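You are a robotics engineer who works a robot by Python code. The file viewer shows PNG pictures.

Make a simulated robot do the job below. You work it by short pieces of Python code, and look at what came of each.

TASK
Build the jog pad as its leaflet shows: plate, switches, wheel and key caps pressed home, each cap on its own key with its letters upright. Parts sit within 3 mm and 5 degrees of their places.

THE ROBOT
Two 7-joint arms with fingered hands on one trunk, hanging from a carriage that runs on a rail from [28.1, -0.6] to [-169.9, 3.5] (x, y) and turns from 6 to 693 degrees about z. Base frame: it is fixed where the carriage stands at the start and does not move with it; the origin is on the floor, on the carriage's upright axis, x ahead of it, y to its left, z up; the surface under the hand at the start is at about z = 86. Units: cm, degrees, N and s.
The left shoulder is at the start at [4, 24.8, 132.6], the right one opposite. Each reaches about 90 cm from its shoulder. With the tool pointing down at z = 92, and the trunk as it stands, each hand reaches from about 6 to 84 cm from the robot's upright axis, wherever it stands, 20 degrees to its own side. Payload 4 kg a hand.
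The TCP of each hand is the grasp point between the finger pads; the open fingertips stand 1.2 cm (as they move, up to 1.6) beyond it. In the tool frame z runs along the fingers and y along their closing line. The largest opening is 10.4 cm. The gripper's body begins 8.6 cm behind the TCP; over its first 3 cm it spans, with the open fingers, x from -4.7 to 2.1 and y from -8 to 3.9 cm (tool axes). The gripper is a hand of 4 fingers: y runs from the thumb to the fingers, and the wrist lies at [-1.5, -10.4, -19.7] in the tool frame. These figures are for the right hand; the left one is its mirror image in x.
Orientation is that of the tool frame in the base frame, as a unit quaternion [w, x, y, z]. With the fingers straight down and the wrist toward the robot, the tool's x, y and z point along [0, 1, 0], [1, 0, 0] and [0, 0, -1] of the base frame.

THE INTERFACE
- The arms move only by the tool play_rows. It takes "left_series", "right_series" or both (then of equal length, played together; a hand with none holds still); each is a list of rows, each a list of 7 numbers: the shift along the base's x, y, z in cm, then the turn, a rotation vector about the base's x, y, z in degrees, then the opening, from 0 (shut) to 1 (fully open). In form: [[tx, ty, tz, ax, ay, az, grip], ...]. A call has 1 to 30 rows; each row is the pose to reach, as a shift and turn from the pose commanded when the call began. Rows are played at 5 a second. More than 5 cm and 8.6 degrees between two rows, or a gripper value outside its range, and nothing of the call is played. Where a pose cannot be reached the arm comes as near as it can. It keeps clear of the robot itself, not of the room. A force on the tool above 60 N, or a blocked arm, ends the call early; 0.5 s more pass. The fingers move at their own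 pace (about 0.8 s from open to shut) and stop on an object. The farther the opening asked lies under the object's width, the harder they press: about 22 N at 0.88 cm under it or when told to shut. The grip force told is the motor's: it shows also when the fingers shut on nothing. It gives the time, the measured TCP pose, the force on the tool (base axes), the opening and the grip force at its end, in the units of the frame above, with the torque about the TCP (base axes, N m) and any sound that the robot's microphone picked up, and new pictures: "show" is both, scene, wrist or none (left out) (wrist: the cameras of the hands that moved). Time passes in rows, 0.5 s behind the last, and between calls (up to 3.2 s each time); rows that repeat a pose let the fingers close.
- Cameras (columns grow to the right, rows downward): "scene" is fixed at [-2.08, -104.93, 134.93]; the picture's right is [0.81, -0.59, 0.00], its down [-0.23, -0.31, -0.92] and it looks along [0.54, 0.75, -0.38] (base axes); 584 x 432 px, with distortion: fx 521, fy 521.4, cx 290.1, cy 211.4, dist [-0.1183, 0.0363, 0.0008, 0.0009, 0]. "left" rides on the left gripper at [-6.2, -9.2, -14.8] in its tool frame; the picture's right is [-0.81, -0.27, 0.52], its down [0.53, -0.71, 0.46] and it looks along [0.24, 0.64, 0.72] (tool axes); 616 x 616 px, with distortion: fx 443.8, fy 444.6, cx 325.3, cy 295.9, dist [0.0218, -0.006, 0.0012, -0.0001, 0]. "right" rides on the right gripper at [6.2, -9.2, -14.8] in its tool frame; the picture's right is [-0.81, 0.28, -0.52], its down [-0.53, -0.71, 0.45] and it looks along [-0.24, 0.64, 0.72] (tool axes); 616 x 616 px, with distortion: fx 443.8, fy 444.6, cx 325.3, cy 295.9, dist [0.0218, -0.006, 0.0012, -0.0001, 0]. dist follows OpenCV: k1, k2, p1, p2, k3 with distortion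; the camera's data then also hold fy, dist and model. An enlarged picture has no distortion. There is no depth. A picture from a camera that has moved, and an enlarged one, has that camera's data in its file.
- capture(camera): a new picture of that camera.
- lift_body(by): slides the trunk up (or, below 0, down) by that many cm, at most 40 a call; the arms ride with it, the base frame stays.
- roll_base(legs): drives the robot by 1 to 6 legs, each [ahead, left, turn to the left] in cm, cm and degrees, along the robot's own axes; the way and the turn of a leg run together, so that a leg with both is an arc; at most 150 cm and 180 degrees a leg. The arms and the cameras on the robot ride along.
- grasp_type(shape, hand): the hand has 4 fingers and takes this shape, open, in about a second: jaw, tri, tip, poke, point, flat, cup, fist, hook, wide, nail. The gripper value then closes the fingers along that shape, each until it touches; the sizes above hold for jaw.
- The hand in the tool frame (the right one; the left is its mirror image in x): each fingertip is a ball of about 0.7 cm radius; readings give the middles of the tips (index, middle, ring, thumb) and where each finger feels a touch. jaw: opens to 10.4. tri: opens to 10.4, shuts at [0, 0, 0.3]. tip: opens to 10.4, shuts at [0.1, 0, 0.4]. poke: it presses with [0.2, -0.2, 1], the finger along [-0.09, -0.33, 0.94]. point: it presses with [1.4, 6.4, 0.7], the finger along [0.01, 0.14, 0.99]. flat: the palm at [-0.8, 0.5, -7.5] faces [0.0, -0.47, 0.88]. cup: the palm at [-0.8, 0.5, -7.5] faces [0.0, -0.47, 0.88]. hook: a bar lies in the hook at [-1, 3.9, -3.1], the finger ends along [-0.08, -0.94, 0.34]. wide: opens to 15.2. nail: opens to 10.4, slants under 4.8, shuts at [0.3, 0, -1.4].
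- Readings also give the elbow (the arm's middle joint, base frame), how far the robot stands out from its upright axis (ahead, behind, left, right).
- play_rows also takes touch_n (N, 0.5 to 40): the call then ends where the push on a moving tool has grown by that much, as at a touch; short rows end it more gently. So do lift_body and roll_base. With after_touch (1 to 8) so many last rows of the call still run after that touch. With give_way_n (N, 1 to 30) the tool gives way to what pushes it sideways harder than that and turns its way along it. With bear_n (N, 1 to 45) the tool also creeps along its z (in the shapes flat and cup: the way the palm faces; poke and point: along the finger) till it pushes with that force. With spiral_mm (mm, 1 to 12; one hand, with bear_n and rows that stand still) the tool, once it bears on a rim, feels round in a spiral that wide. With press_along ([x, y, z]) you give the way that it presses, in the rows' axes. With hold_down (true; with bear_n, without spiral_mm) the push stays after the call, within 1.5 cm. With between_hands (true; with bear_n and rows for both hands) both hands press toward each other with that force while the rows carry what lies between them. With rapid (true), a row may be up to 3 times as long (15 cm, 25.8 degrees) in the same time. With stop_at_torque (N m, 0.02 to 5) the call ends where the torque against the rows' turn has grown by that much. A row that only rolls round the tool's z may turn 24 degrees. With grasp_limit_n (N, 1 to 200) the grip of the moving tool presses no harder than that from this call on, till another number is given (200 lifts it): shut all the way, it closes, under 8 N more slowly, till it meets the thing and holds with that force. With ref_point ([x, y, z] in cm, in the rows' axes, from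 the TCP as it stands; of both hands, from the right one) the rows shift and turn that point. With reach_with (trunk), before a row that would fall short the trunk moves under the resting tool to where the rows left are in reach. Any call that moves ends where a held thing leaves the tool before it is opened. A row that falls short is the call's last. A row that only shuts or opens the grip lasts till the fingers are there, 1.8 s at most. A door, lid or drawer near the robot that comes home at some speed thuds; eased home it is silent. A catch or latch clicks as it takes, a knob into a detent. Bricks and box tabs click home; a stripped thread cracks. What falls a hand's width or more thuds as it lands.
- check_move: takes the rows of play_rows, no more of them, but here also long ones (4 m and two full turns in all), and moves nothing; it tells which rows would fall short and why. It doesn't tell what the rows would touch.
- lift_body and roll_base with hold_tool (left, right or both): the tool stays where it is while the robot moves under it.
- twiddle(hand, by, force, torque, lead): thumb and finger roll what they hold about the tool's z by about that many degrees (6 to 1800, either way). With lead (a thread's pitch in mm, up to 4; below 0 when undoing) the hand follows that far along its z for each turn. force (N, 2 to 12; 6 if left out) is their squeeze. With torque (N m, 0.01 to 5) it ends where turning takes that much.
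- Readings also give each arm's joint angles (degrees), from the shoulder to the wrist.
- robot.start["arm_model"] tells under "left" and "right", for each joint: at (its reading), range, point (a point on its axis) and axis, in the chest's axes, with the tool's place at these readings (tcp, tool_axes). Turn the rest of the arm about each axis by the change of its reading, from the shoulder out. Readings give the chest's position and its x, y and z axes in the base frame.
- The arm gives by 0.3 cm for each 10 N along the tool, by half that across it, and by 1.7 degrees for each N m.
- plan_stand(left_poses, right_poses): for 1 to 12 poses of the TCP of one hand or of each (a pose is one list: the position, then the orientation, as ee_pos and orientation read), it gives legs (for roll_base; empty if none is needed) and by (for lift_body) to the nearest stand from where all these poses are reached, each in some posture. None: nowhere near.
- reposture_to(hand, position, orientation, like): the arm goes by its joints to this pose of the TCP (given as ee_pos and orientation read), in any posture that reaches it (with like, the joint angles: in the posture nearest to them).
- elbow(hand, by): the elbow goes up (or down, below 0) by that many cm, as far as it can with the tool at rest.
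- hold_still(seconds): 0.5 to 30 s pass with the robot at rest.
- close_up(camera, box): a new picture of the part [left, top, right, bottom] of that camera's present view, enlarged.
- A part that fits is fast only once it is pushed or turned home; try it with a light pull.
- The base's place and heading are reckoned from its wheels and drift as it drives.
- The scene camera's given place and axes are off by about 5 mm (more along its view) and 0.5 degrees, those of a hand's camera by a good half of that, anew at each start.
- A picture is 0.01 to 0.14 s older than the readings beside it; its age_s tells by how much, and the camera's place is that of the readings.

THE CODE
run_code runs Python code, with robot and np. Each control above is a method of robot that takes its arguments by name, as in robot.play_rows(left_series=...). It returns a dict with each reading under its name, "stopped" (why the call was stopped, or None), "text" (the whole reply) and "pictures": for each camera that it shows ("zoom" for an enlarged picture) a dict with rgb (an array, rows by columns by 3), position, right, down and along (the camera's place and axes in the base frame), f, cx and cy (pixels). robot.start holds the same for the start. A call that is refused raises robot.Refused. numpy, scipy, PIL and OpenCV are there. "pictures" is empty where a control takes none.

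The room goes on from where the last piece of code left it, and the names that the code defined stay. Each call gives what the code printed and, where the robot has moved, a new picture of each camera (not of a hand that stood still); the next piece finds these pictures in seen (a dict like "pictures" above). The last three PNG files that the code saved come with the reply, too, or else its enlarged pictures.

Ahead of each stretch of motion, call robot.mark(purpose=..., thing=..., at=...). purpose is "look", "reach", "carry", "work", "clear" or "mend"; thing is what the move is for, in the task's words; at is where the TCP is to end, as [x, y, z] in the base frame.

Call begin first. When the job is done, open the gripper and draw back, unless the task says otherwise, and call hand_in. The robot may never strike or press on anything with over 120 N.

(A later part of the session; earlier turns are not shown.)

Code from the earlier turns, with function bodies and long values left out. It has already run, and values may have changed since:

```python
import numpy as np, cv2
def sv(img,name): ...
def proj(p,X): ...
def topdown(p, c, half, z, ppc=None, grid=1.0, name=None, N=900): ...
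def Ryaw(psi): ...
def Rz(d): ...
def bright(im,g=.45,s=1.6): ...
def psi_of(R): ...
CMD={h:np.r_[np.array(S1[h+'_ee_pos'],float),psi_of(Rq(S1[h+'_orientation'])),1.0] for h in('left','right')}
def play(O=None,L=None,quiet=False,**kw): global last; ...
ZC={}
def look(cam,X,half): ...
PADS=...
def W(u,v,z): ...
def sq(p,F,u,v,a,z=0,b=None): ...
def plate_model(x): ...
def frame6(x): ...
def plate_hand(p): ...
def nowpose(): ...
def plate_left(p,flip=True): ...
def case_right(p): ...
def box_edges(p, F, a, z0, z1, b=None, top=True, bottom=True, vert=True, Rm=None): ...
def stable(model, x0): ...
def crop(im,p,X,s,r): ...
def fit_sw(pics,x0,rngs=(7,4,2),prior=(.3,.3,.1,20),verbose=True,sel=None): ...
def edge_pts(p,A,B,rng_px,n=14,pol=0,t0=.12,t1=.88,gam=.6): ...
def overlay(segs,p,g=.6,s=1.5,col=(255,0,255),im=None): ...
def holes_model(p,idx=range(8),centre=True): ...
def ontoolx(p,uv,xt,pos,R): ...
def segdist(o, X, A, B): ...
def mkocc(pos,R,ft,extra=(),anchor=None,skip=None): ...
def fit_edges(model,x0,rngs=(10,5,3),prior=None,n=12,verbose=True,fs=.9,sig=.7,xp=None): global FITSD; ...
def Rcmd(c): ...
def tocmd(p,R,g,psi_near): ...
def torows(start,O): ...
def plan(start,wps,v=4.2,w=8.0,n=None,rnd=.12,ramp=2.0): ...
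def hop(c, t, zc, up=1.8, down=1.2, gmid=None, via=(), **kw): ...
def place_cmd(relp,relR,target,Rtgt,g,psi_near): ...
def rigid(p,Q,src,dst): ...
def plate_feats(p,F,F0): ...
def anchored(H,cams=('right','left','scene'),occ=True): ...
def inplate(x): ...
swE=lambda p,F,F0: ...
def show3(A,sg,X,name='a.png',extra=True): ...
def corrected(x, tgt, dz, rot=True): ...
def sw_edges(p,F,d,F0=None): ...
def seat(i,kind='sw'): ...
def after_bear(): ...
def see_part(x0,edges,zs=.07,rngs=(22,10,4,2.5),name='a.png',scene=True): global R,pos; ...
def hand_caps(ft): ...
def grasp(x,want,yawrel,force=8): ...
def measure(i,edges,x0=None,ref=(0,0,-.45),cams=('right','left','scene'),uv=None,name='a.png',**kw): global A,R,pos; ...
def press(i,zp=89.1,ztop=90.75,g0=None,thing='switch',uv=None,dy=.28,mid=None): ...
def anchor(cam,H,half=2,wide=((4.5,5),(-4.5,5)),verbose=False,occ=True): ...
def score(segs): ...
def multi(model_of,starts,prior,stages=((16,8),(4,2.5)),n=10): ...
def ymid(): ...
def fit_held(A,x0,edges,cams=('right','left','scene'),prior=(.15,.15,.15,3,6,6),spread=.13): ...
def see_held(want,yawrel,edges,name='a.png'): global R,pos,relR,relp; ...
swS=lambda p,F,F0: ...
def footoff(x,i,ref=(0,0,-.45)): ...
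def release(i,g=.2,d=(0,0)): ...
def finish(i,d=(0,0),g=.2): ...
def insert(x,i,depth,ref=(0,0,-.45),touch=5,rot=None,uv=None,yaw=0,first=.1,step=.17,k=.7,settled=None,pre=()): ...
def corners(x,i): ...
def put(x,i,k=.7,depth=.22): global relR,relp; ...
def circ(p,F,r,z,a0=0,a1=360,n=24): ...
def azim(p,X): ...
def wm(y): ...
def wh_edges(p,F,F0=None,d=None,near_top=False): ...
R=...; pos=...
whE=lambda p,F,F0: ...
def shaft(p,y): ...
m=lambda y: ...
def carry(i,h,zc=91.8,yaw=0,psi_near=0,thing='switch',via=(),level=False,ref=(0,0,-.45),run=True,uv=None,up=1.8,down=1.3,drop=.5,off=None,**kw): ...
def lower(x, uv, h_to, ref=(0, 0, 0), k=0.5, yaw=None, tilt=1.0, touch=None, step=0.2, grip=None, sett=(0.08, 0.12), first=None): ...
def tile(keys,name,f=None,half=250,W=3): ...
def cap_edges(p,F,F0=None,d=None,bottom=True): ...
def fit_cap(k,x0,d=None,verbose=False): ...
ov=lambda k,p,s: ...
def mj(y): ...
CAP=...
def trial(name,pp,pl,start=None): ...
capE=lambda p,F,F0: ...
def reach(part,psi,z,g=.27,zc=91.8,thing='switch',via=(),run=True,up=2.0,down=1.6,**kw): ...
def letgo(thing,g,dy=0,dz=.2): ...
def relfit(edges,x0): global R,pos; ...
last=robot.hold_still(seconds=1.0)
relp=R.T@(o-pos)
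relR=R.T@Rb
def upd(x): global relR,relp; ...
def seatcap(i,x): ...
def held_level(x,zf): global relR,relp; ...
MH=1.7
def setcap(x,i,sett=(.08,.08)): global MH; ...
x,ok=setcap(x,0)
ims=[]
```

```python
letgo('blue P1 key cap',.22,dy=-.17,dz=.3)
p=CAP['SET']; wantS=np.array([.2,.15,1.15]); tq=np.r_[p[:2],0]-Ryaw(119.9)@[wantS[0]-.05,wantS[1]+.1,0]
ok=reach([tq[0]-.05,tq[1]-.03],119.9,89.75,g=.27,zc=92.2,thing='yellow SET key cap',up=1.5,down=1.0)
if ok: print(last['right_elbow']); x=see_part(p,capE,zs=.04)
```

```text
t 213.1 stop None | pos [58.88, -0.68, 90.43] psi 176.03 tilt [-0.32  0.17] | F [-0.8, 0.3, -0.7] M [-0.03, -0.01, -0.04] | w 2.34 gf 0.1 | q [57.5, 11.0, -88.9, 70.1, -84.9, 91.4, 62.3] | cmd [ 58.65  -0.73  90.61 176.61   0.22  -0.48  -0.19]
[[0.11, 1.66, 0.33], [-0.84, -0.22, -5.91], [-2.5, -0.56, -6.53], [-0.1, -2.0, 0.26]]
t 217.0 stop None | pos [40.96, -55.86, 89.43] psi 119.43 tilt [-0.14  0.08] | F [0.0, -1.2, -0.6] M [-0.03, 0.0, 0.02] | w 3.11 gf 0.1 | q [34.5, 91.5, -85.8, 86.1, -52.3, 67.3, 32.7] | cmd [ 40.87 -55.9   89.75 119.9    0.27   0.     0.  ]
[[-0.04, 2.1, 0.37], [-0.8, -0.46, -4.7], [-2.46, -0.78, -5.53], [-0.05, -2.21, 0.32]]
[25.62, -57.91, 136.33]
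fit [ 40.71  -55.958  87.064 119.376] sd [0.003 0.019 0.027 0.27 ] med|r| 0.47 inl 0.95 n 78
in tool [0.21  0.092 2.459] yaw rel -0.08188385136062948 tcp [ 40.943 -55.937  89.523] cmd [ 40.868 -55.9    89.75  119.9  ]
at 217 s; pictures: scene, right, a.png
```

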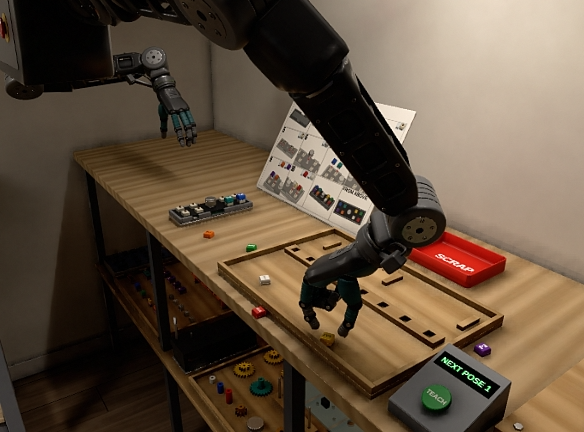

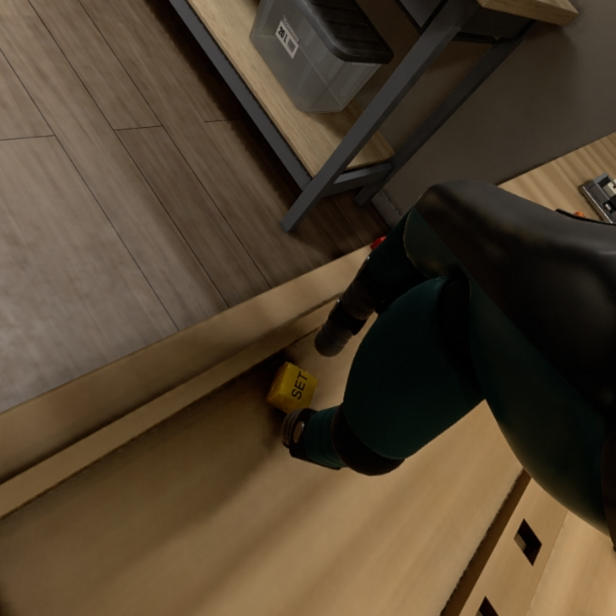

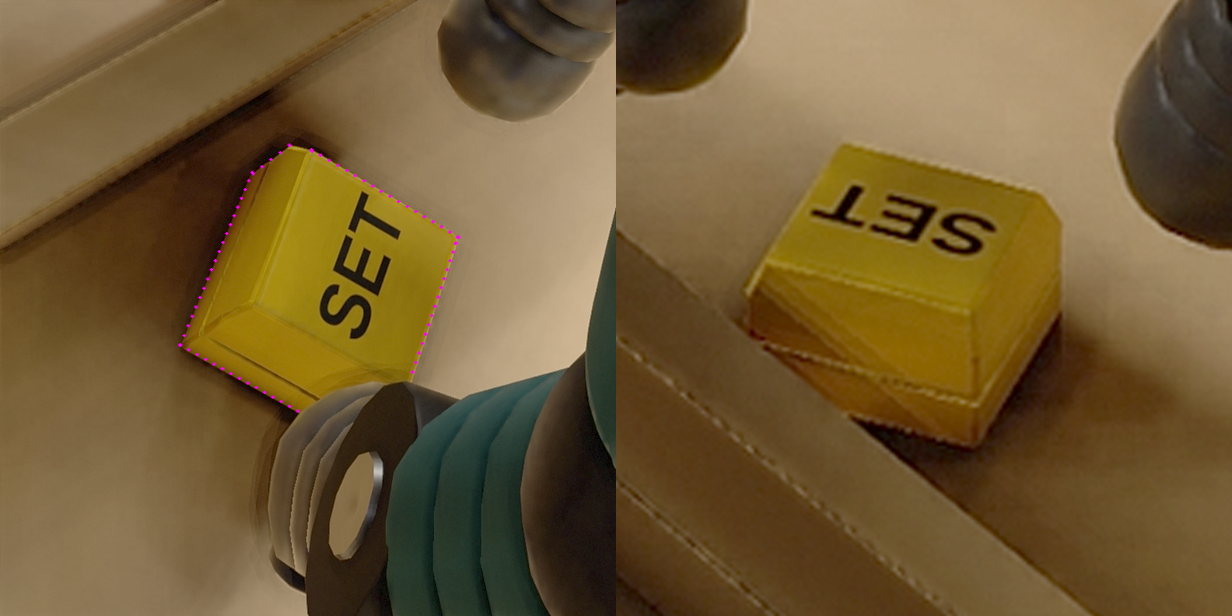

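```python
def descend(x,want,thing,n=3):
    c=CMD['right'].copy(); dy=(x[3]-psi_of(R)+45)%90-45; t=c.copy(); t[3]+=dy; t[:3]+=x[:3]-Rz(dy)@R@np.array(want)-pos
    robot.mark(purpose='reach',thing=thing,at=[float(v) for v in t[:3]])
    play(plan(c,[np.r_[t[:2],c[2]-.3,t[3:]],t],n=n),touch_n=3.5); print(last['right_fingertips'])
descend(x,[.2,.12,1.19],'yellow SET key cap')
x=see_part([x[0],x[1],87.06,x[3]],capE,zs=.03)
```

```text
t 218.0 stop None | pos [40.81, -55.89, 88.31] psi 119.43 tilt [-0.11 -0.03] | F [0.7, 0.3, 0.4] M [-0.02, -0.02, 0.02] | w 3.11 gf 0.0 | q [33.9, 89.8, -86.2, 84.2, -52.1, 66.6, 31.8] | cmd [ 40.87 -55.93  88.48 119.82   0.27   0.     0.  ]
[[-0.04, 2.1, 0.37], [-0.8, -0.46, -4.7], [-2.46, -0.78, -5.53], [-0.05, -2.21, 0.32]]
fit [ 40.596 -55.967  87.11  119.897] sd [0.002 0.017 0.022 0.264] med|r| 0.67 inl 0.93 n 85
in tool [0.2   0.128 1.194] yaw rel 0.46964083365887177 tcp [ 40.836 -55.98   88.304] cmd [ 40.871 -55.929  88.481 119.818]
at 218 s; pictures: scene, right, a.png
```

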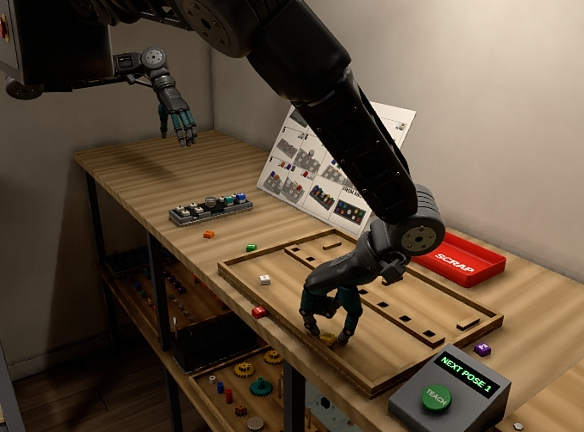

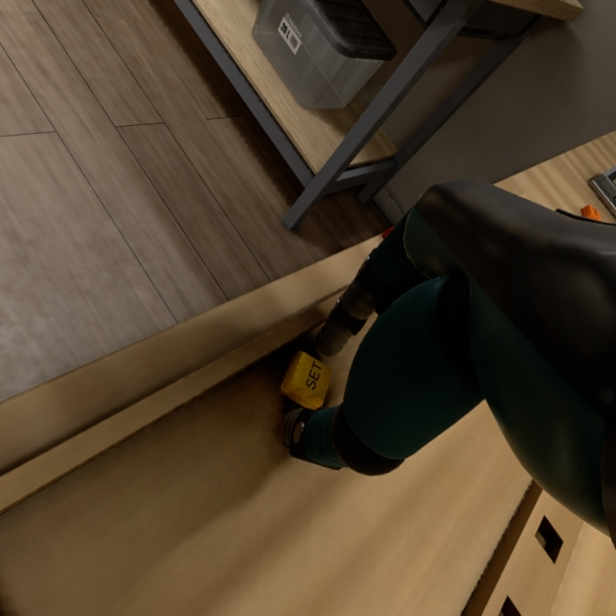

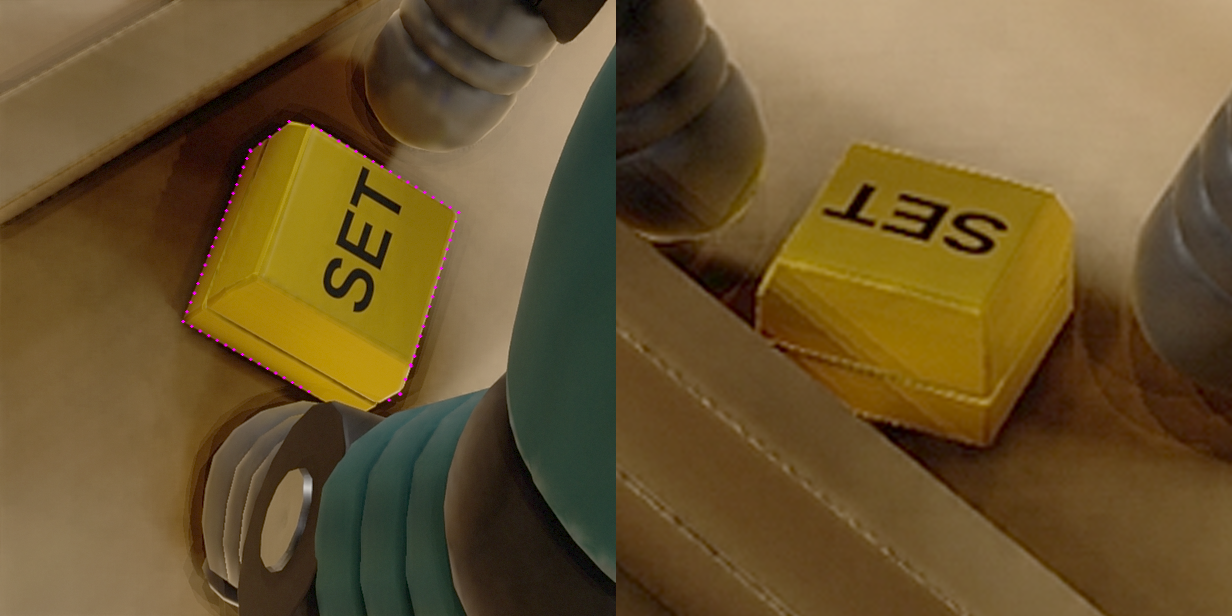

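```python
def grasp1(x,want,force=8):
    dy=(x[3]-psi_of(R)+45)%90-45; c=CMD['right'].copy(); t=c.copy(); t[3]+=dy; t[:3]+=x[:3]-Rz(dy)@R@np.array(want)-pos; t[4]=0
    print('correction',(t-c)[:4]); play(np.array([t,t]),grasp_limit_n=force); print(last['right_fingertips'])
grasp1(x,[.1,-.06,1.12])
x=held_level(x,87.06)
```

```text
correction [-0.18   0.115 -0.074  0.47 ]
t 218.8 stop None | pos [40.7, -55.73, 88.21] psi 119.91 tilt [-0.08 -0.14] | F [-0.1, 0.0, -1.0] M [0.01, 0.01, 0.02] | w 2.13 gf 0.1 | q [33.7, 89.8, -86.2, 84.5, -52.4, 66.4, 31.7] | cmd [ 40.69 -55.81  88.41 120.29   0.     0.     0.  ]
[[0.04, 1.77, 0.45], [-0.8, -0.46, -4.7], [-2.46, -0.78, -5.53], [0.0, -1.56, 0.24]]
fit [ 40.599 -56.     87.056 115.74 ] sd [0.005 0.021 0.027 0.543] med|r| 1.19 inl 0.65 n 37
in tool [ 0.217 -0.115  1.146] yaw rel -4.185544772652349 tcp [ 40.732 -55.79   88.201] cmd [ 40.69  -55.814  88.407 120.288]
at 219 s; pictures: scene, right, a.png
```

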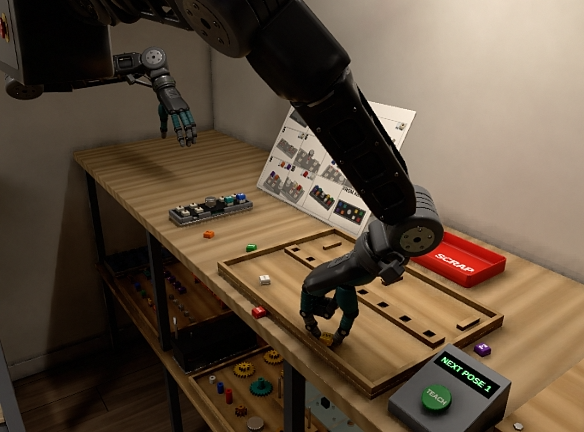

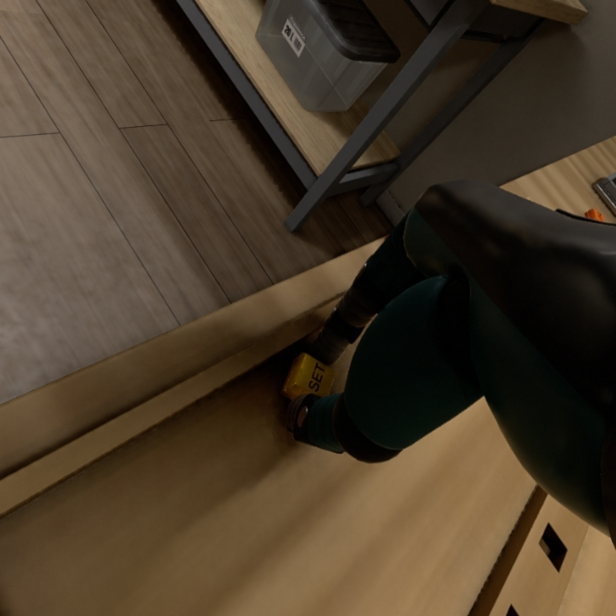

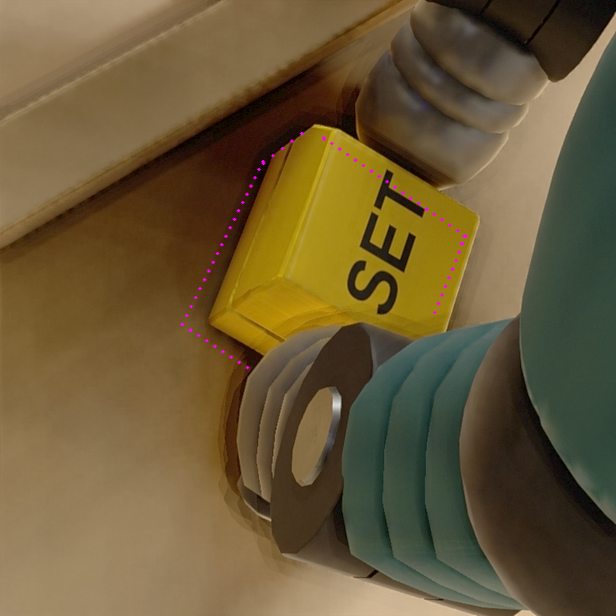

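```python
play(np.array([CMD['right'].copy()])); print(last['right_fingertips'])
x=see_held([.08,-.05,1.12],0,capE,name='b.png')
x=held_level(x,87.06)
```

```text
t 219.5 stop None | pos [40.72, -55.74, 88.24] psi 119.91 tilt [0. 0.] | F [-0.2, 0.3, 1.1] M [-0.04, -0.02, 0.03] | w 1.53 gf 8.2 | q [33.7, 89.8, -86.2, 84.6, -52.4, 66.4, 31.7] | cmd [ 40.69 -55.81  88.41 120.29   0.     0.     0.  ]
   > right_touch: [[0.11, 0.88, 0.51], -, -, [0.03, -0.9, 0.56]]
[[0.05, 1.35, 0.35], [-0.84, -0.39, -5.06], [-2.47, -0.74, -5.8], [-0.04, -1.38, 0.23]]
fit [ 40.612 -55.912  87.143 120.446   0.791   1.059] sd [0.007 0.038 0.047 0.414 1.286 0.87 ] med|r| 0.28 inl 0.91 n 57
score 33
held in tool [ 0.173 -0.029  1.093] yaw rel 0.5223114467388825 tilt [0.791 1.059]
fit [ 40.606 -55.839  87.055 120.261] sd [0.003 0.02  0.027 0.356] med|r| 0.46 inl 0.91 n 55
in tool [0.141 0.038 1.182] yaw rel 0.3373673610428227 tcp [ 40.749 -55.801  88.236] cmd [ 40.69  -55.814  88.407 120.288]
at 220 s; pictures: scene, right, b.png, a.png
```

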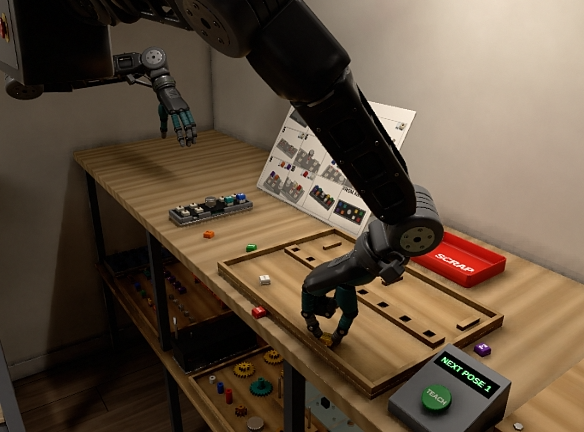

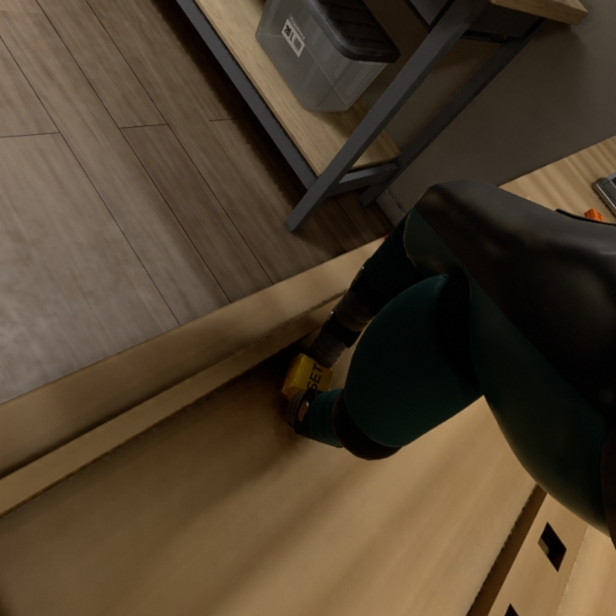

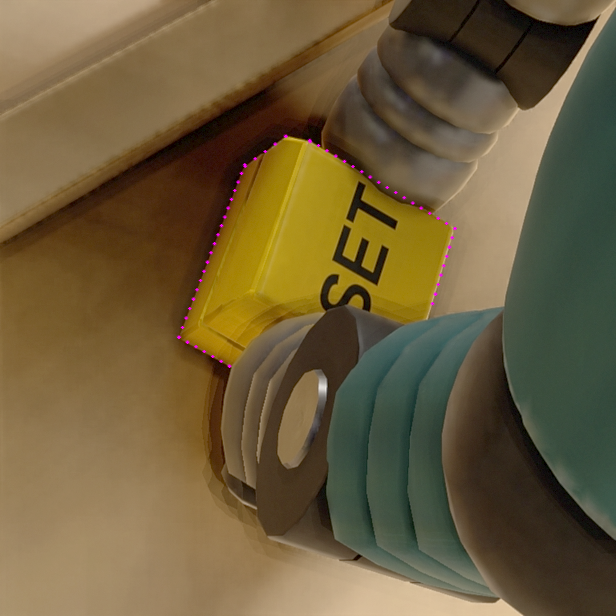

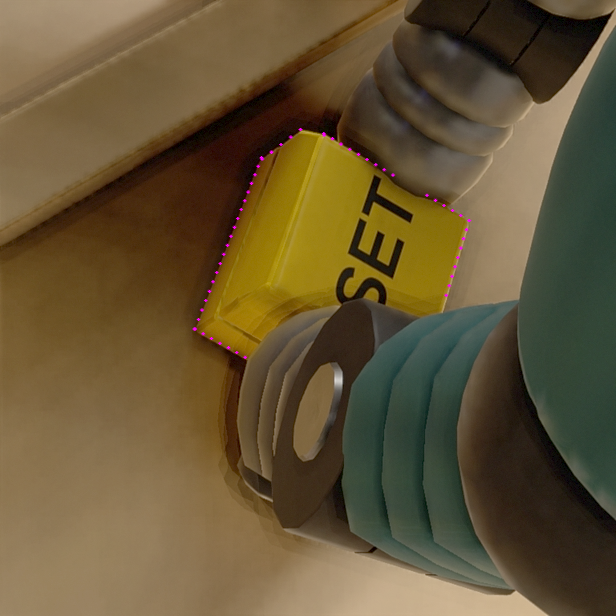

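```python
MH=1.7
if carry(2,1.68,zc=92.2,yaw=180,psi_near=178,thing='yellow SET key cap',ref=(0,0,0),level=True,drop=.8,up=2.2,off=np.array([.05,.13,-.1])):
    print(last['right_elbow']); x=measure(2,capE,ref=(0,0,0))
```

```text
t 223.1 stop None | pos [47.25, -0.13, 91.06] psi 177.25 tilt [-0.24  0.09] | F [-0.5, -0.3, -0.2] M [-0.02, 0.0, 0.02] | w 1.39 gf 7.9 | q [51.9, 18.2, -90.7, 94.7, -90.5, 87.5, 78.6] | cmd [ 47.36  -0.24  91.2  177.63   0.    -0.03   0.08]
   > right_touch: [[-0.01, 0.91, 0.47], -, -, [0.05, -0.81, 0.53]]
[[0.07, 1.36, 0.46], [-0.8, -0.23, -5.76], [-2.55, -0.5, -6.65], [-0.03, -1.39, 0.36]]
[49.34, -32.64, 118.29]
fit [51.463  1.201 88.163 -1.94  -0.098 -0.013] sd [0.007 0.007 0.017 0.045 0.084 0.087] med|r| 0.31 inl 0.98 n 256
fit [51.428  1.307 88.231 -2.14  -0.01  -0.047] sd [0.001 0.007 0.005 0.033 0.026 0.033] med|r| 0.18 inl 0.96 n 704
fit [51.309  0.951 88.224 -2.192 -0.028 -0.008] sd [0.028 0.055 0.024 0.073 0.03  0.038] med|r| 0.20 inl 0.97 n 440
fit [ 47.237  -0.208  89.895 178.674   1.051   1.025] sd [0.005 0.005 0.005 0.271 0.604 0.495] med|r| 0.74 inl 0.87 n 173
score 75
tcp [ 47.28   -0.122  91.179 177.165   0.     -0.333  -0.072] true-cmd [-0.08   0.114 -0.022]
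in tool [0.089 0.031 1.284] | in plate [  -4.12    -1.555    1.725 -179.296    1.051    1.025] | FOOT off [-0.13   0.035  1.725]
at 223 s; pictures: scene, right, a.png
```

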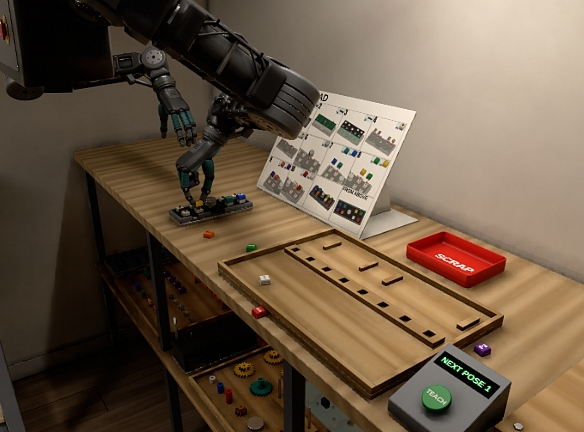

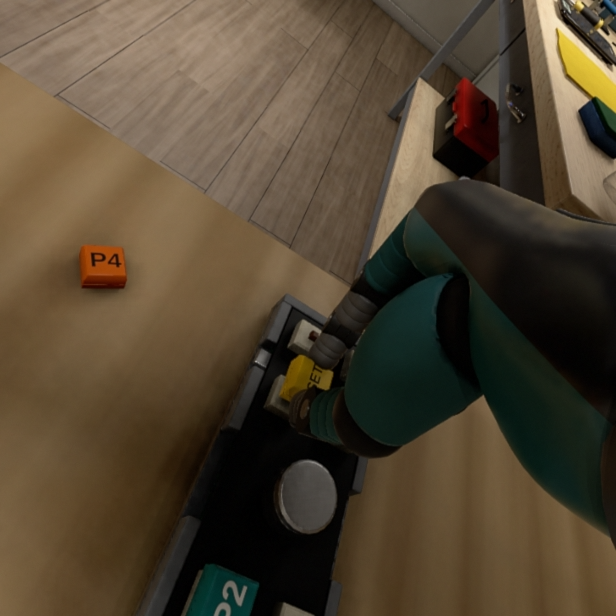

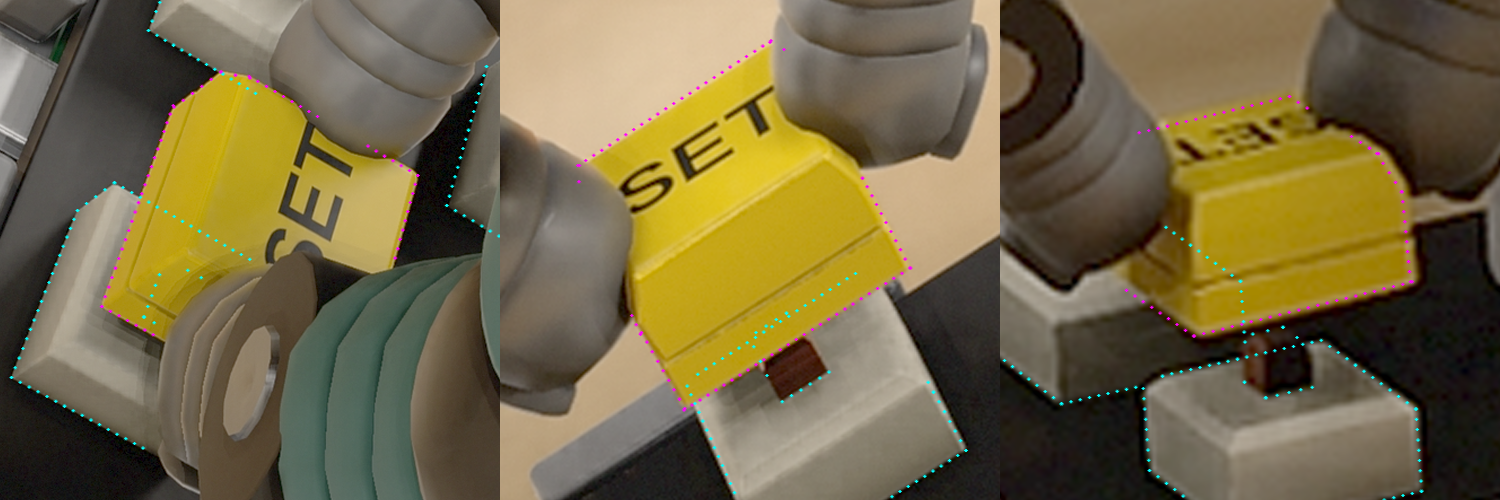

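```python
ZC['P4_r15']=look('right',np.array([44.6,-10.3,86.7]),2)
x,ok=setcap(x,2,sett=(.04,.1))
```

```text
shift [ 0.081 -0.045  0.    -0.691  0.    -0.535 -0.503]
t 224.0 stop None | pos [47.32, -0.18, 90.65] psi 176.60 tilt [-0.55  0.42] | F [-0.1, 0.6, 0.2] M [-0.02, -0.01, 0.01] | w 1.4 gf 8.2 | q [51.5, 18.5, -90.6, 93.8, -90.4, 86.9, 77.8] | cmd [ 47.44  -0.28  90.81 176.94   0.    -0.56  -0.42]
   > right_touch: [[0.1, 0.89, 0.52], -, -, [0.1, -0.8, 0.52]]
[[0.07, 1.36, 0.46], [-0.76, -0.15, -5.85], [-2.54, -0.4, -6.64], [0.08, -1.36, 0.36]]
fit [51.371  1.171 88.179 -1.929 -0.093  0.021] sd [0.007 0.008 0.017 0.049 0.086 0.091] med|r| 0.31 inl 0.99 n 204
fit [51.405  1.304 88.217 -2.18  -0.009 -0.041] sd [0.001 0.008 0.005 0.033 0.026 0.033] med|r| 0.26 inl 0.95 n 701
fit [51.309  0.95  88.224 -2.187 -0.027 -0.008] sd [0.028 0.055 0.024 0.073 0.03  0.038] med|r| 0.21 inl 0.97 n 437
fit [ 47.391  -0.327  89.379 176.079   0.581   0.51 ] sd [0.005 0.004 0.004 0.27  0.606 0.465] med|r| 0.60 inl 0.96 n 165
score 77
tcp [ 47.454  -0.217  90.671 176.573   0.     -0.685  -0.347] true-cmd [ 0.013  0.064 -0.135]
in tool [0.121 0.041 1.292] | in plate [ -3.962  -1.668   1.209 178.109   0.581   0.51 ] | FOOT off [ 0.028 -0.078  1.209]
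shift [-0.028  0.081  0.     1.893  0.     0.    -0.   ]
t 226.0 stop stopped in row 6 (right hand): the force on the tool changed by as much as was asked; the commanded pose now lies on the row's line, as far along as the tool got | pos [47.39, -0.13, 90.25] psi 178.38 tilt [-0.72  0.42] | F [-1.0, 0.5, 2.1] M [-0.03, 0.06, -0.01] | w 1.4 gf 7.8 | q [51.5, 17.6, -91.1, 92.8, -90.5, 87.5, 76.1] | cmd [ 47.41  -0.2   90.22 178.83   0.    -0.56  -0.42]
   > right_touch: [[0.06, 0.89, 0.54], -, -, [0.05, -0.83, 0.52]]
   > heard: snap
   > stopped in row 6 (right hand): the force on the tool changed by as much as was asked; the commanded pose now lies on the row's line, as far along as the tool got
[[0.09, 1.35, 0.4], [-0.76, -0.15, -5.85], [-2.54, -0.4, -6.64], [0.13, -1.34, 0.17]]
fit [51.441  1.138 88.112 -1.944 -0.084 -0.033] sd [0.008 0.008 0.02  0.048 0.085 0.097] med|r| 0.29 inl 0.94 n 152
fit [51.41   1.307 88.221 -2.192 -0.018 -0.037] sd [0.001 0.007 0.005 0.033 0.026 0.033] med|r| 0.26 inl 0.97 n 699
fit [51.306  0.944 88.225 -2.155 -0.037 -0.008] sd [0.028 0.055 0.024 0.073 0.03  0.038] med|r| 0.19 inl 0.97 n 433
fit [ 47.365  -0.241  89.04  177.39   -0.234   0.57 ] sd [0.005 0.005 0.005 0.295 0.591 0.492] med|r| 0.54 inl 0.97 n 160
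score 79
tcp [ 47.47   -0.134  90.309 178.341   0.     -0.783  -0.388] true-cmd [ 0.057  0.066 -0.072]
in tool [0.118 0.084 1.27 ] | in plate [ -3.991  -1.583   0.87  179.42   -0.234   0.57 ] | FOOT off [-0.001  0.007  0.87 ]
snap True ok True
at 226 s; pictures: scene, right, b.png, a.png
```

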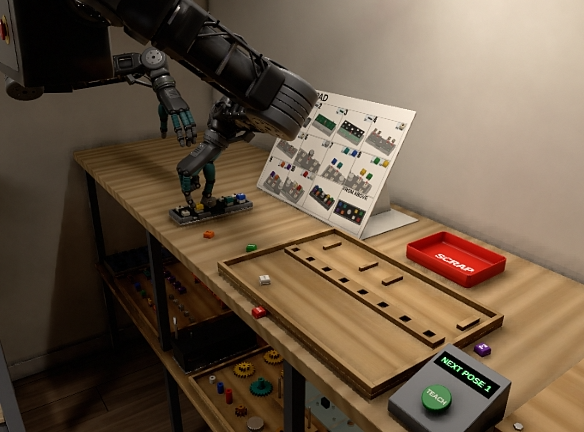

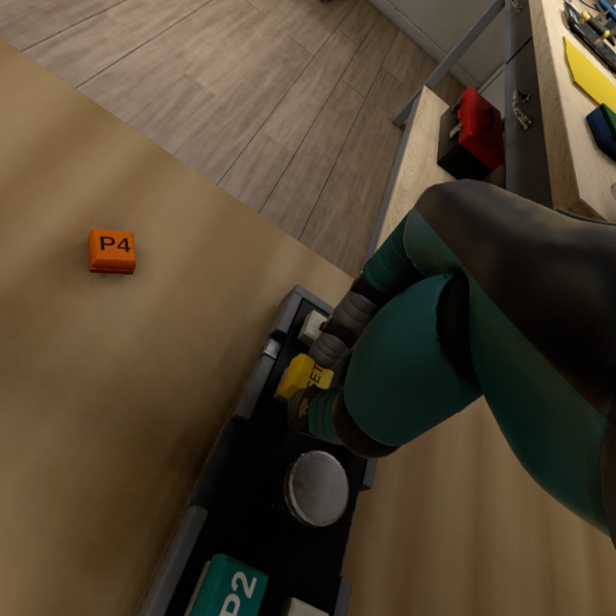

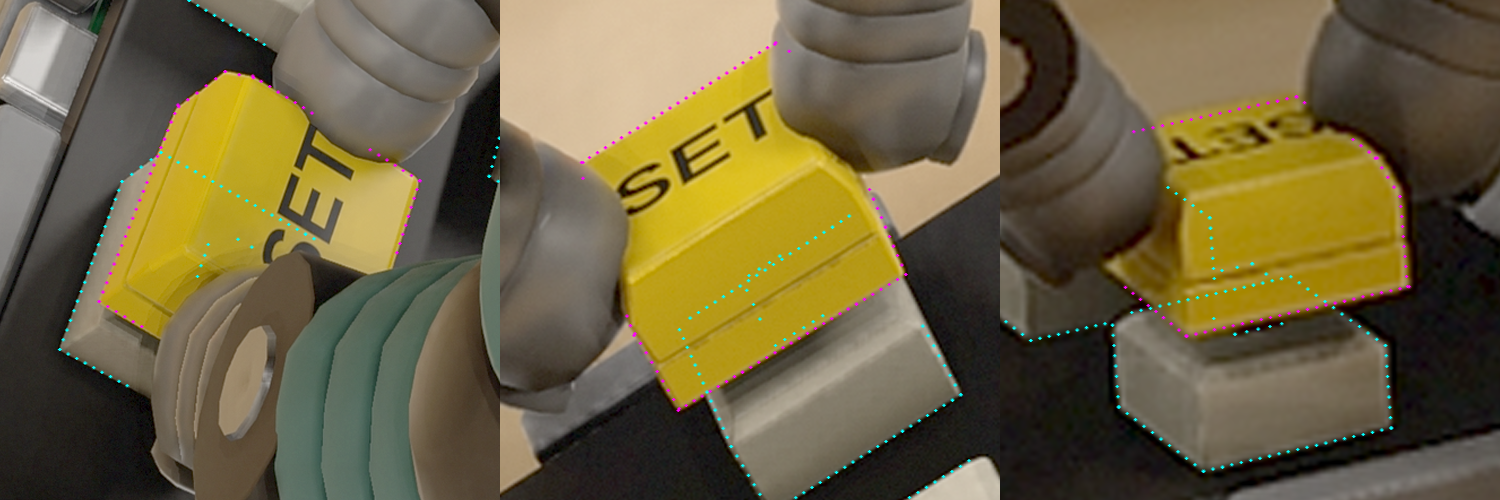

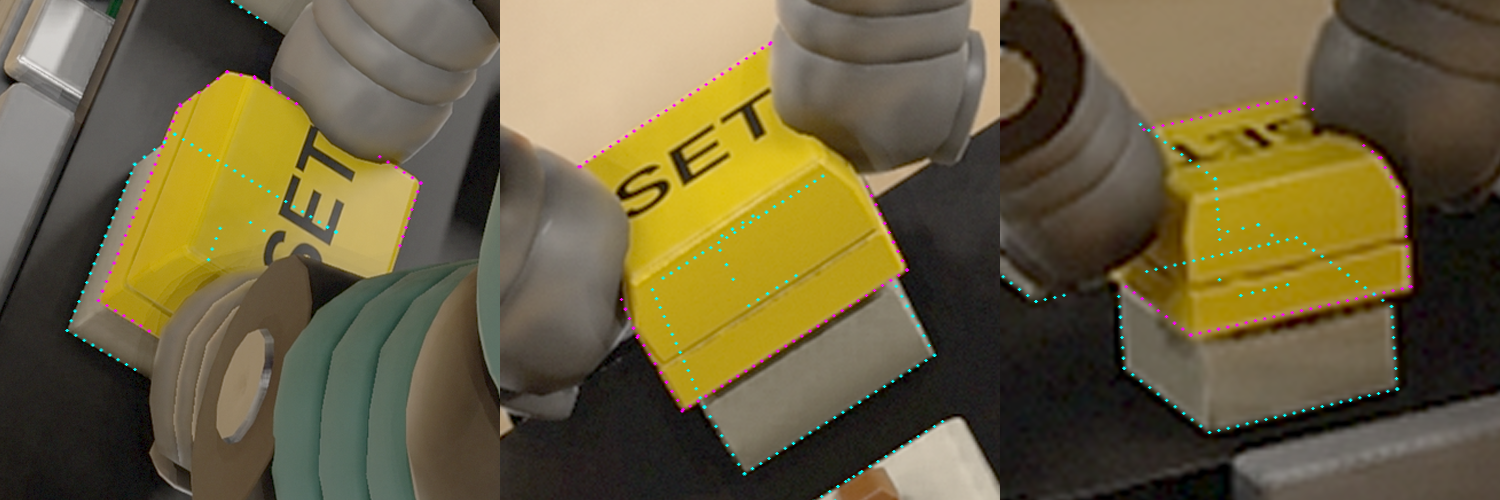

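```python
s_=look('scene',np.array([48.5,-24,87]),5)
a1=topdown(s_,(48.6,-23.5),5,88.15,N=700); a2=topdown(ZC['RUN_r0'],(48.6,-23.5),5,88.15,N=700)
sv(np.hstack([bright(a1,.7,1),bright(a2,.7,1)]),'a.png')
```

```text
at 226 s; pictures: a.png
```

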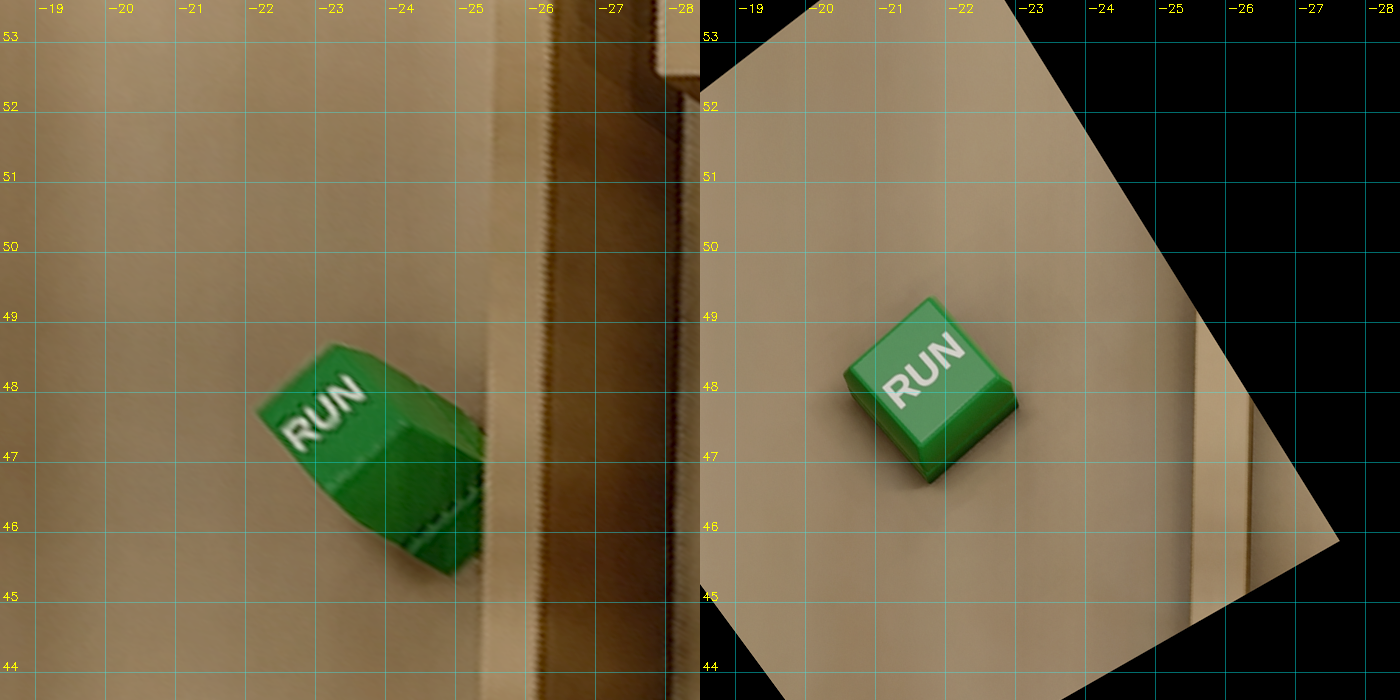

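```python
letgo('yellow SET key cap',.23,dy=.1,dz=.35)
p=CAP['RUN']
ok=reach([p[0]-.03,p[1]-.03],131.3,86.15+1.37,g=.3,zc=92.2,thing='green RUN key cap',up=1.5,down=2.2)
if ok: print(last['right_elbow']); x=see_part([*p[:2],86.16,p[3]],capE,zs=.03)
```

```text
t 226.9 stop None | pos [47.33, -0.29, 90.52] psi 178.38 tilt [-0.56  0.41] | F [-0.4, 0.3, -0.7] M [-0.01, 0.01, -0.02] | w 2.23 gf 0.1 | q [51.7, 17.9, -91.0, 93.4, -90.4, 87.6, 76.5] | cmd [ 47.31  -0.2   90.73 178.83   0.23  -0.56  -0.42]
[[-0.03, 1.84, 0.4], [-0.77, -0.19, -5.84], [-2.54, -0.61, -6.52], [0.05, -1.73, 0.32]]
t 229.4 stop None | pos [48.68, -21.53, 87.2] psi 131.11 tilt [-0.12  0.32] | F [0.0, -0.2, 1.6] M [0.02, 0.02, -0.01] | w 3.11 gf 0.0 | q [39.4, 60.4, -81.5, 107.8, -84.8, 62.5, 83.5] | cmd [ 48.6  -21.52  87.52 131.3    0.3    0.     0.  ]
   > right_touch: [[0.3, 2.45, 1.22], -, -, -]
[[0.02, 2.29, 0.45], [-0.88, -0.41, -4.67], [-2.52, -0.7, -5.63], [0.06, -2.29, 0.23]]
[36.28, -51.9, 123.69]
fit [ 48.704 -21.536  86.167 -47.85 ] sd [0.004 0.018 0.023 0.262] med|r| 0.58 inl 0.81 n 75
in tool [-0.024 -0.     1.115] yaw rel -178.99501387802735 tcp [ 48.686 -21.557  87.282] cmd [ 48.602 -21.522  87.52  131.3  ]
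at 229 s; pictures: scene, right, a.png
```

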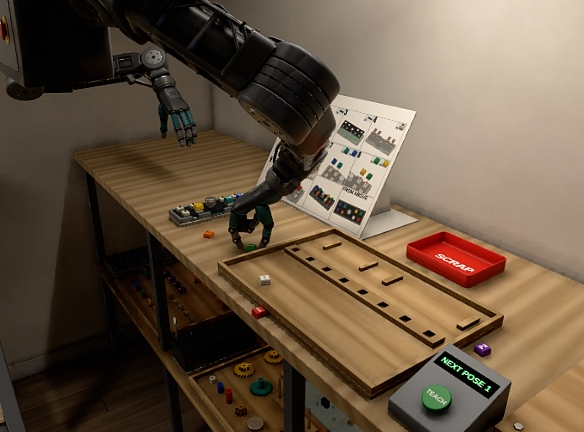

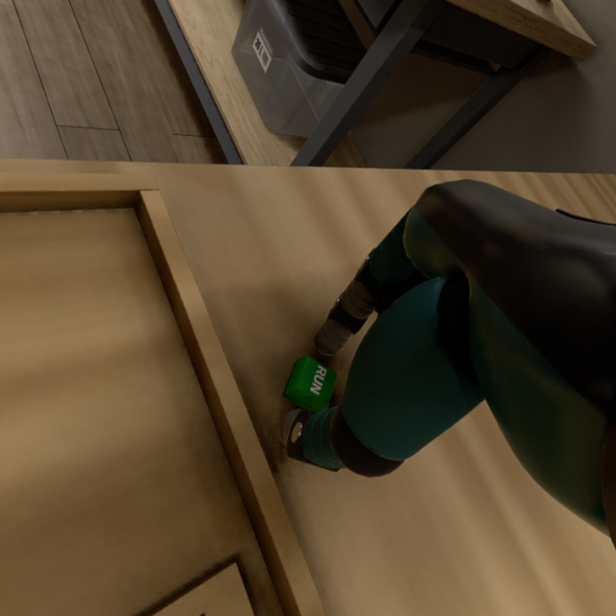

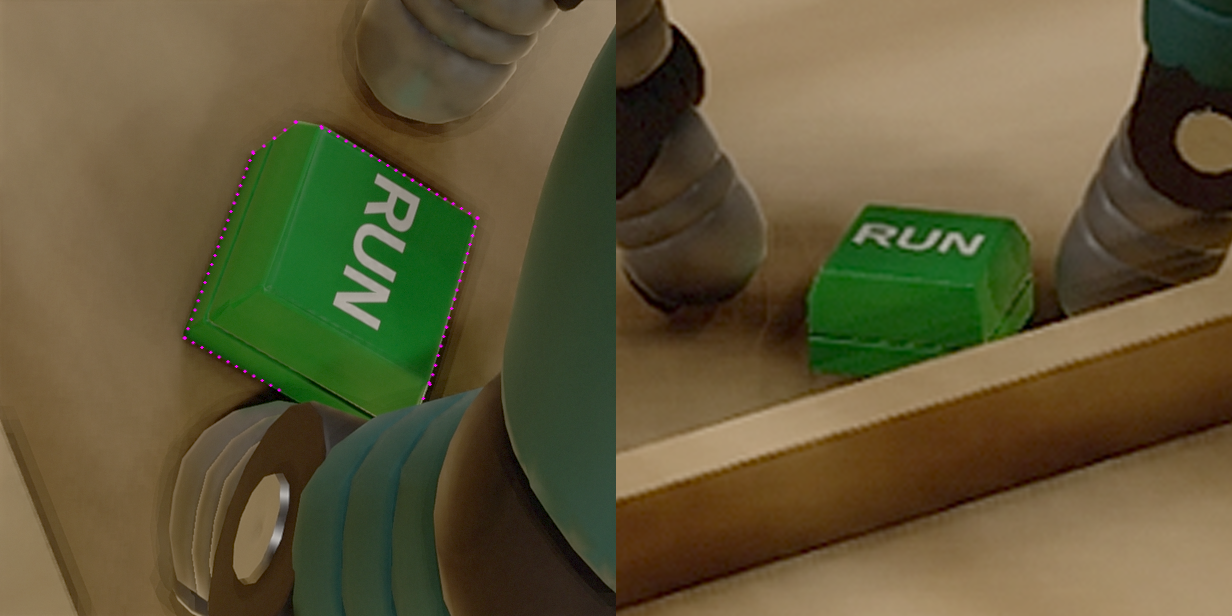

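```python
def pinch(x,zf,want=(.05,-.08,1.13),yr=0):
    grasp(x,list(want),0,force=8)
    y=see_held(list(want),yr,capE,name='b.png'); return held_level(y,zf)
x=pinch(x,86.16,yr=180)
```

```text
correction [0.002 0.109 0.015 1.005]
t 231.0 stop None | pos [48.63, -21.45, 87.26] psi 131.84 tilt [-0.08  0.21] | F [0.3, -0.9, 1.1] M [0.05, -0.04, 0.02] | w 1.4 gf 7.4 | q [39.6, 60.2, -81.5, 107.8, -84.8, 63.1, 83.1] | cmd [ 48.6  -21.41  87.54 132.3    0.     0.     0.  ]
   > right_touch: [[0.1, 0.81, 0.4], -, -, [0.04, -1.02, 0.48]]
[[0.08, 1.17, 0.37], [-0.89, -0.32, -5.28], [-2.47, -0.68, -6.1], [0.0, -1.48, 0.32]]
fit [ 48.599 -21.66   86.166 312.629   1.954  -0.591] sd [0.012 0.033 0.046 0.398 1.155 0.979] med|r| 0.43 inl 0.89 n 54
score 31
held in tool [ 0.106 -0.064  1.144] yaw rel -179.27565670317404 tilt [ 1.954 -0.591]
fit [ 48.617 -21.675  86.169 312.238] sd [0.005 0.018 0.024 0.357] med|r| 0.54 inl 0.83 n 52
in tool [ 0.102 -0.088  1.141] yaw rel -179.66605919400973 tcp [ 48.637 -21.545  87.311] cmd [ 48.604 -21.413  87.535 132.305]
at 231 s; pictures: scene, right, b.png, a.png
```

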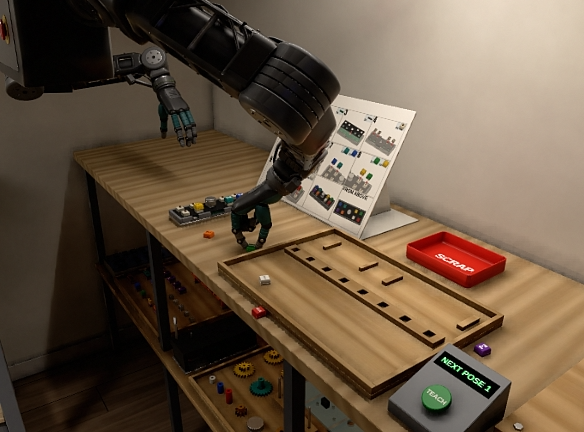

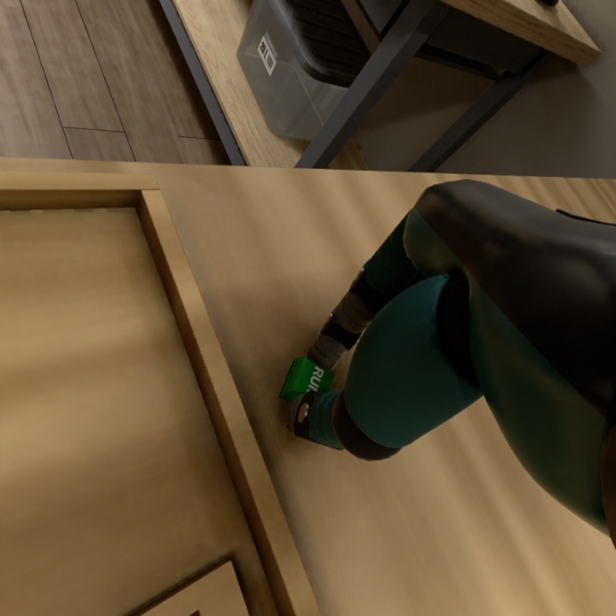

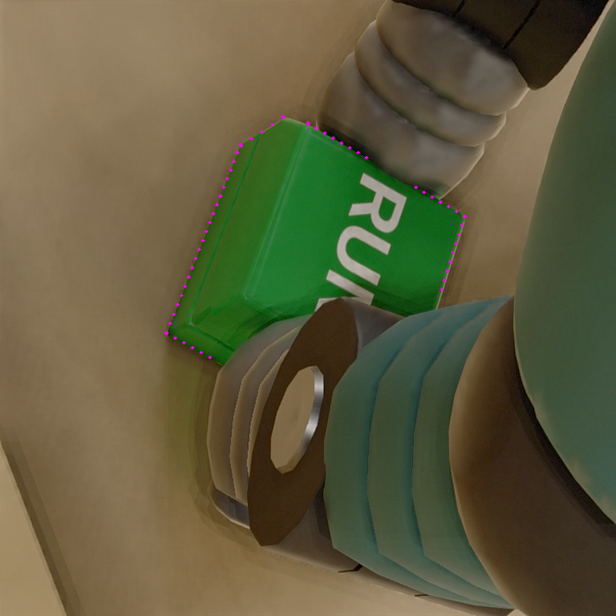

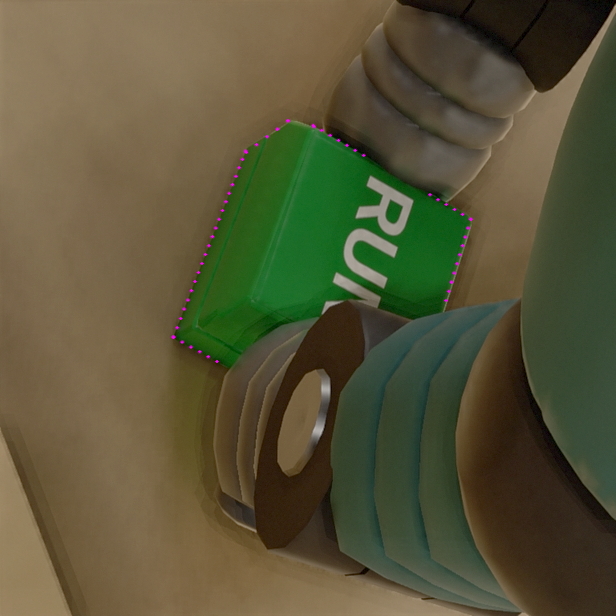

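```python
MH=1.7; relp[2]+=.04
if carry(3,1.68,zc=92.2,yaw=180,psi_near=0,thing='green RUN key cap',ref=(0,0,0),level=True,drop=.8,up=2.6,off=np.array([.08,.1,-.1])):
    print(last['right_elbow']); x=measure(3,capE,ref=(0,0,0))
```

```text
CHECK ['row 13, 14, 15, 16, 17, 18, 19, 20 (row 13: joint 5, 7 at its end (1 is at the shoulder); short by 1.1 cm and 7.0 degrees; another posture of the arm reaches the last pose; with reach_with the robot looks for a place from which the rows are in reach)', 'ok']
at 231 s; pictures: scene
```

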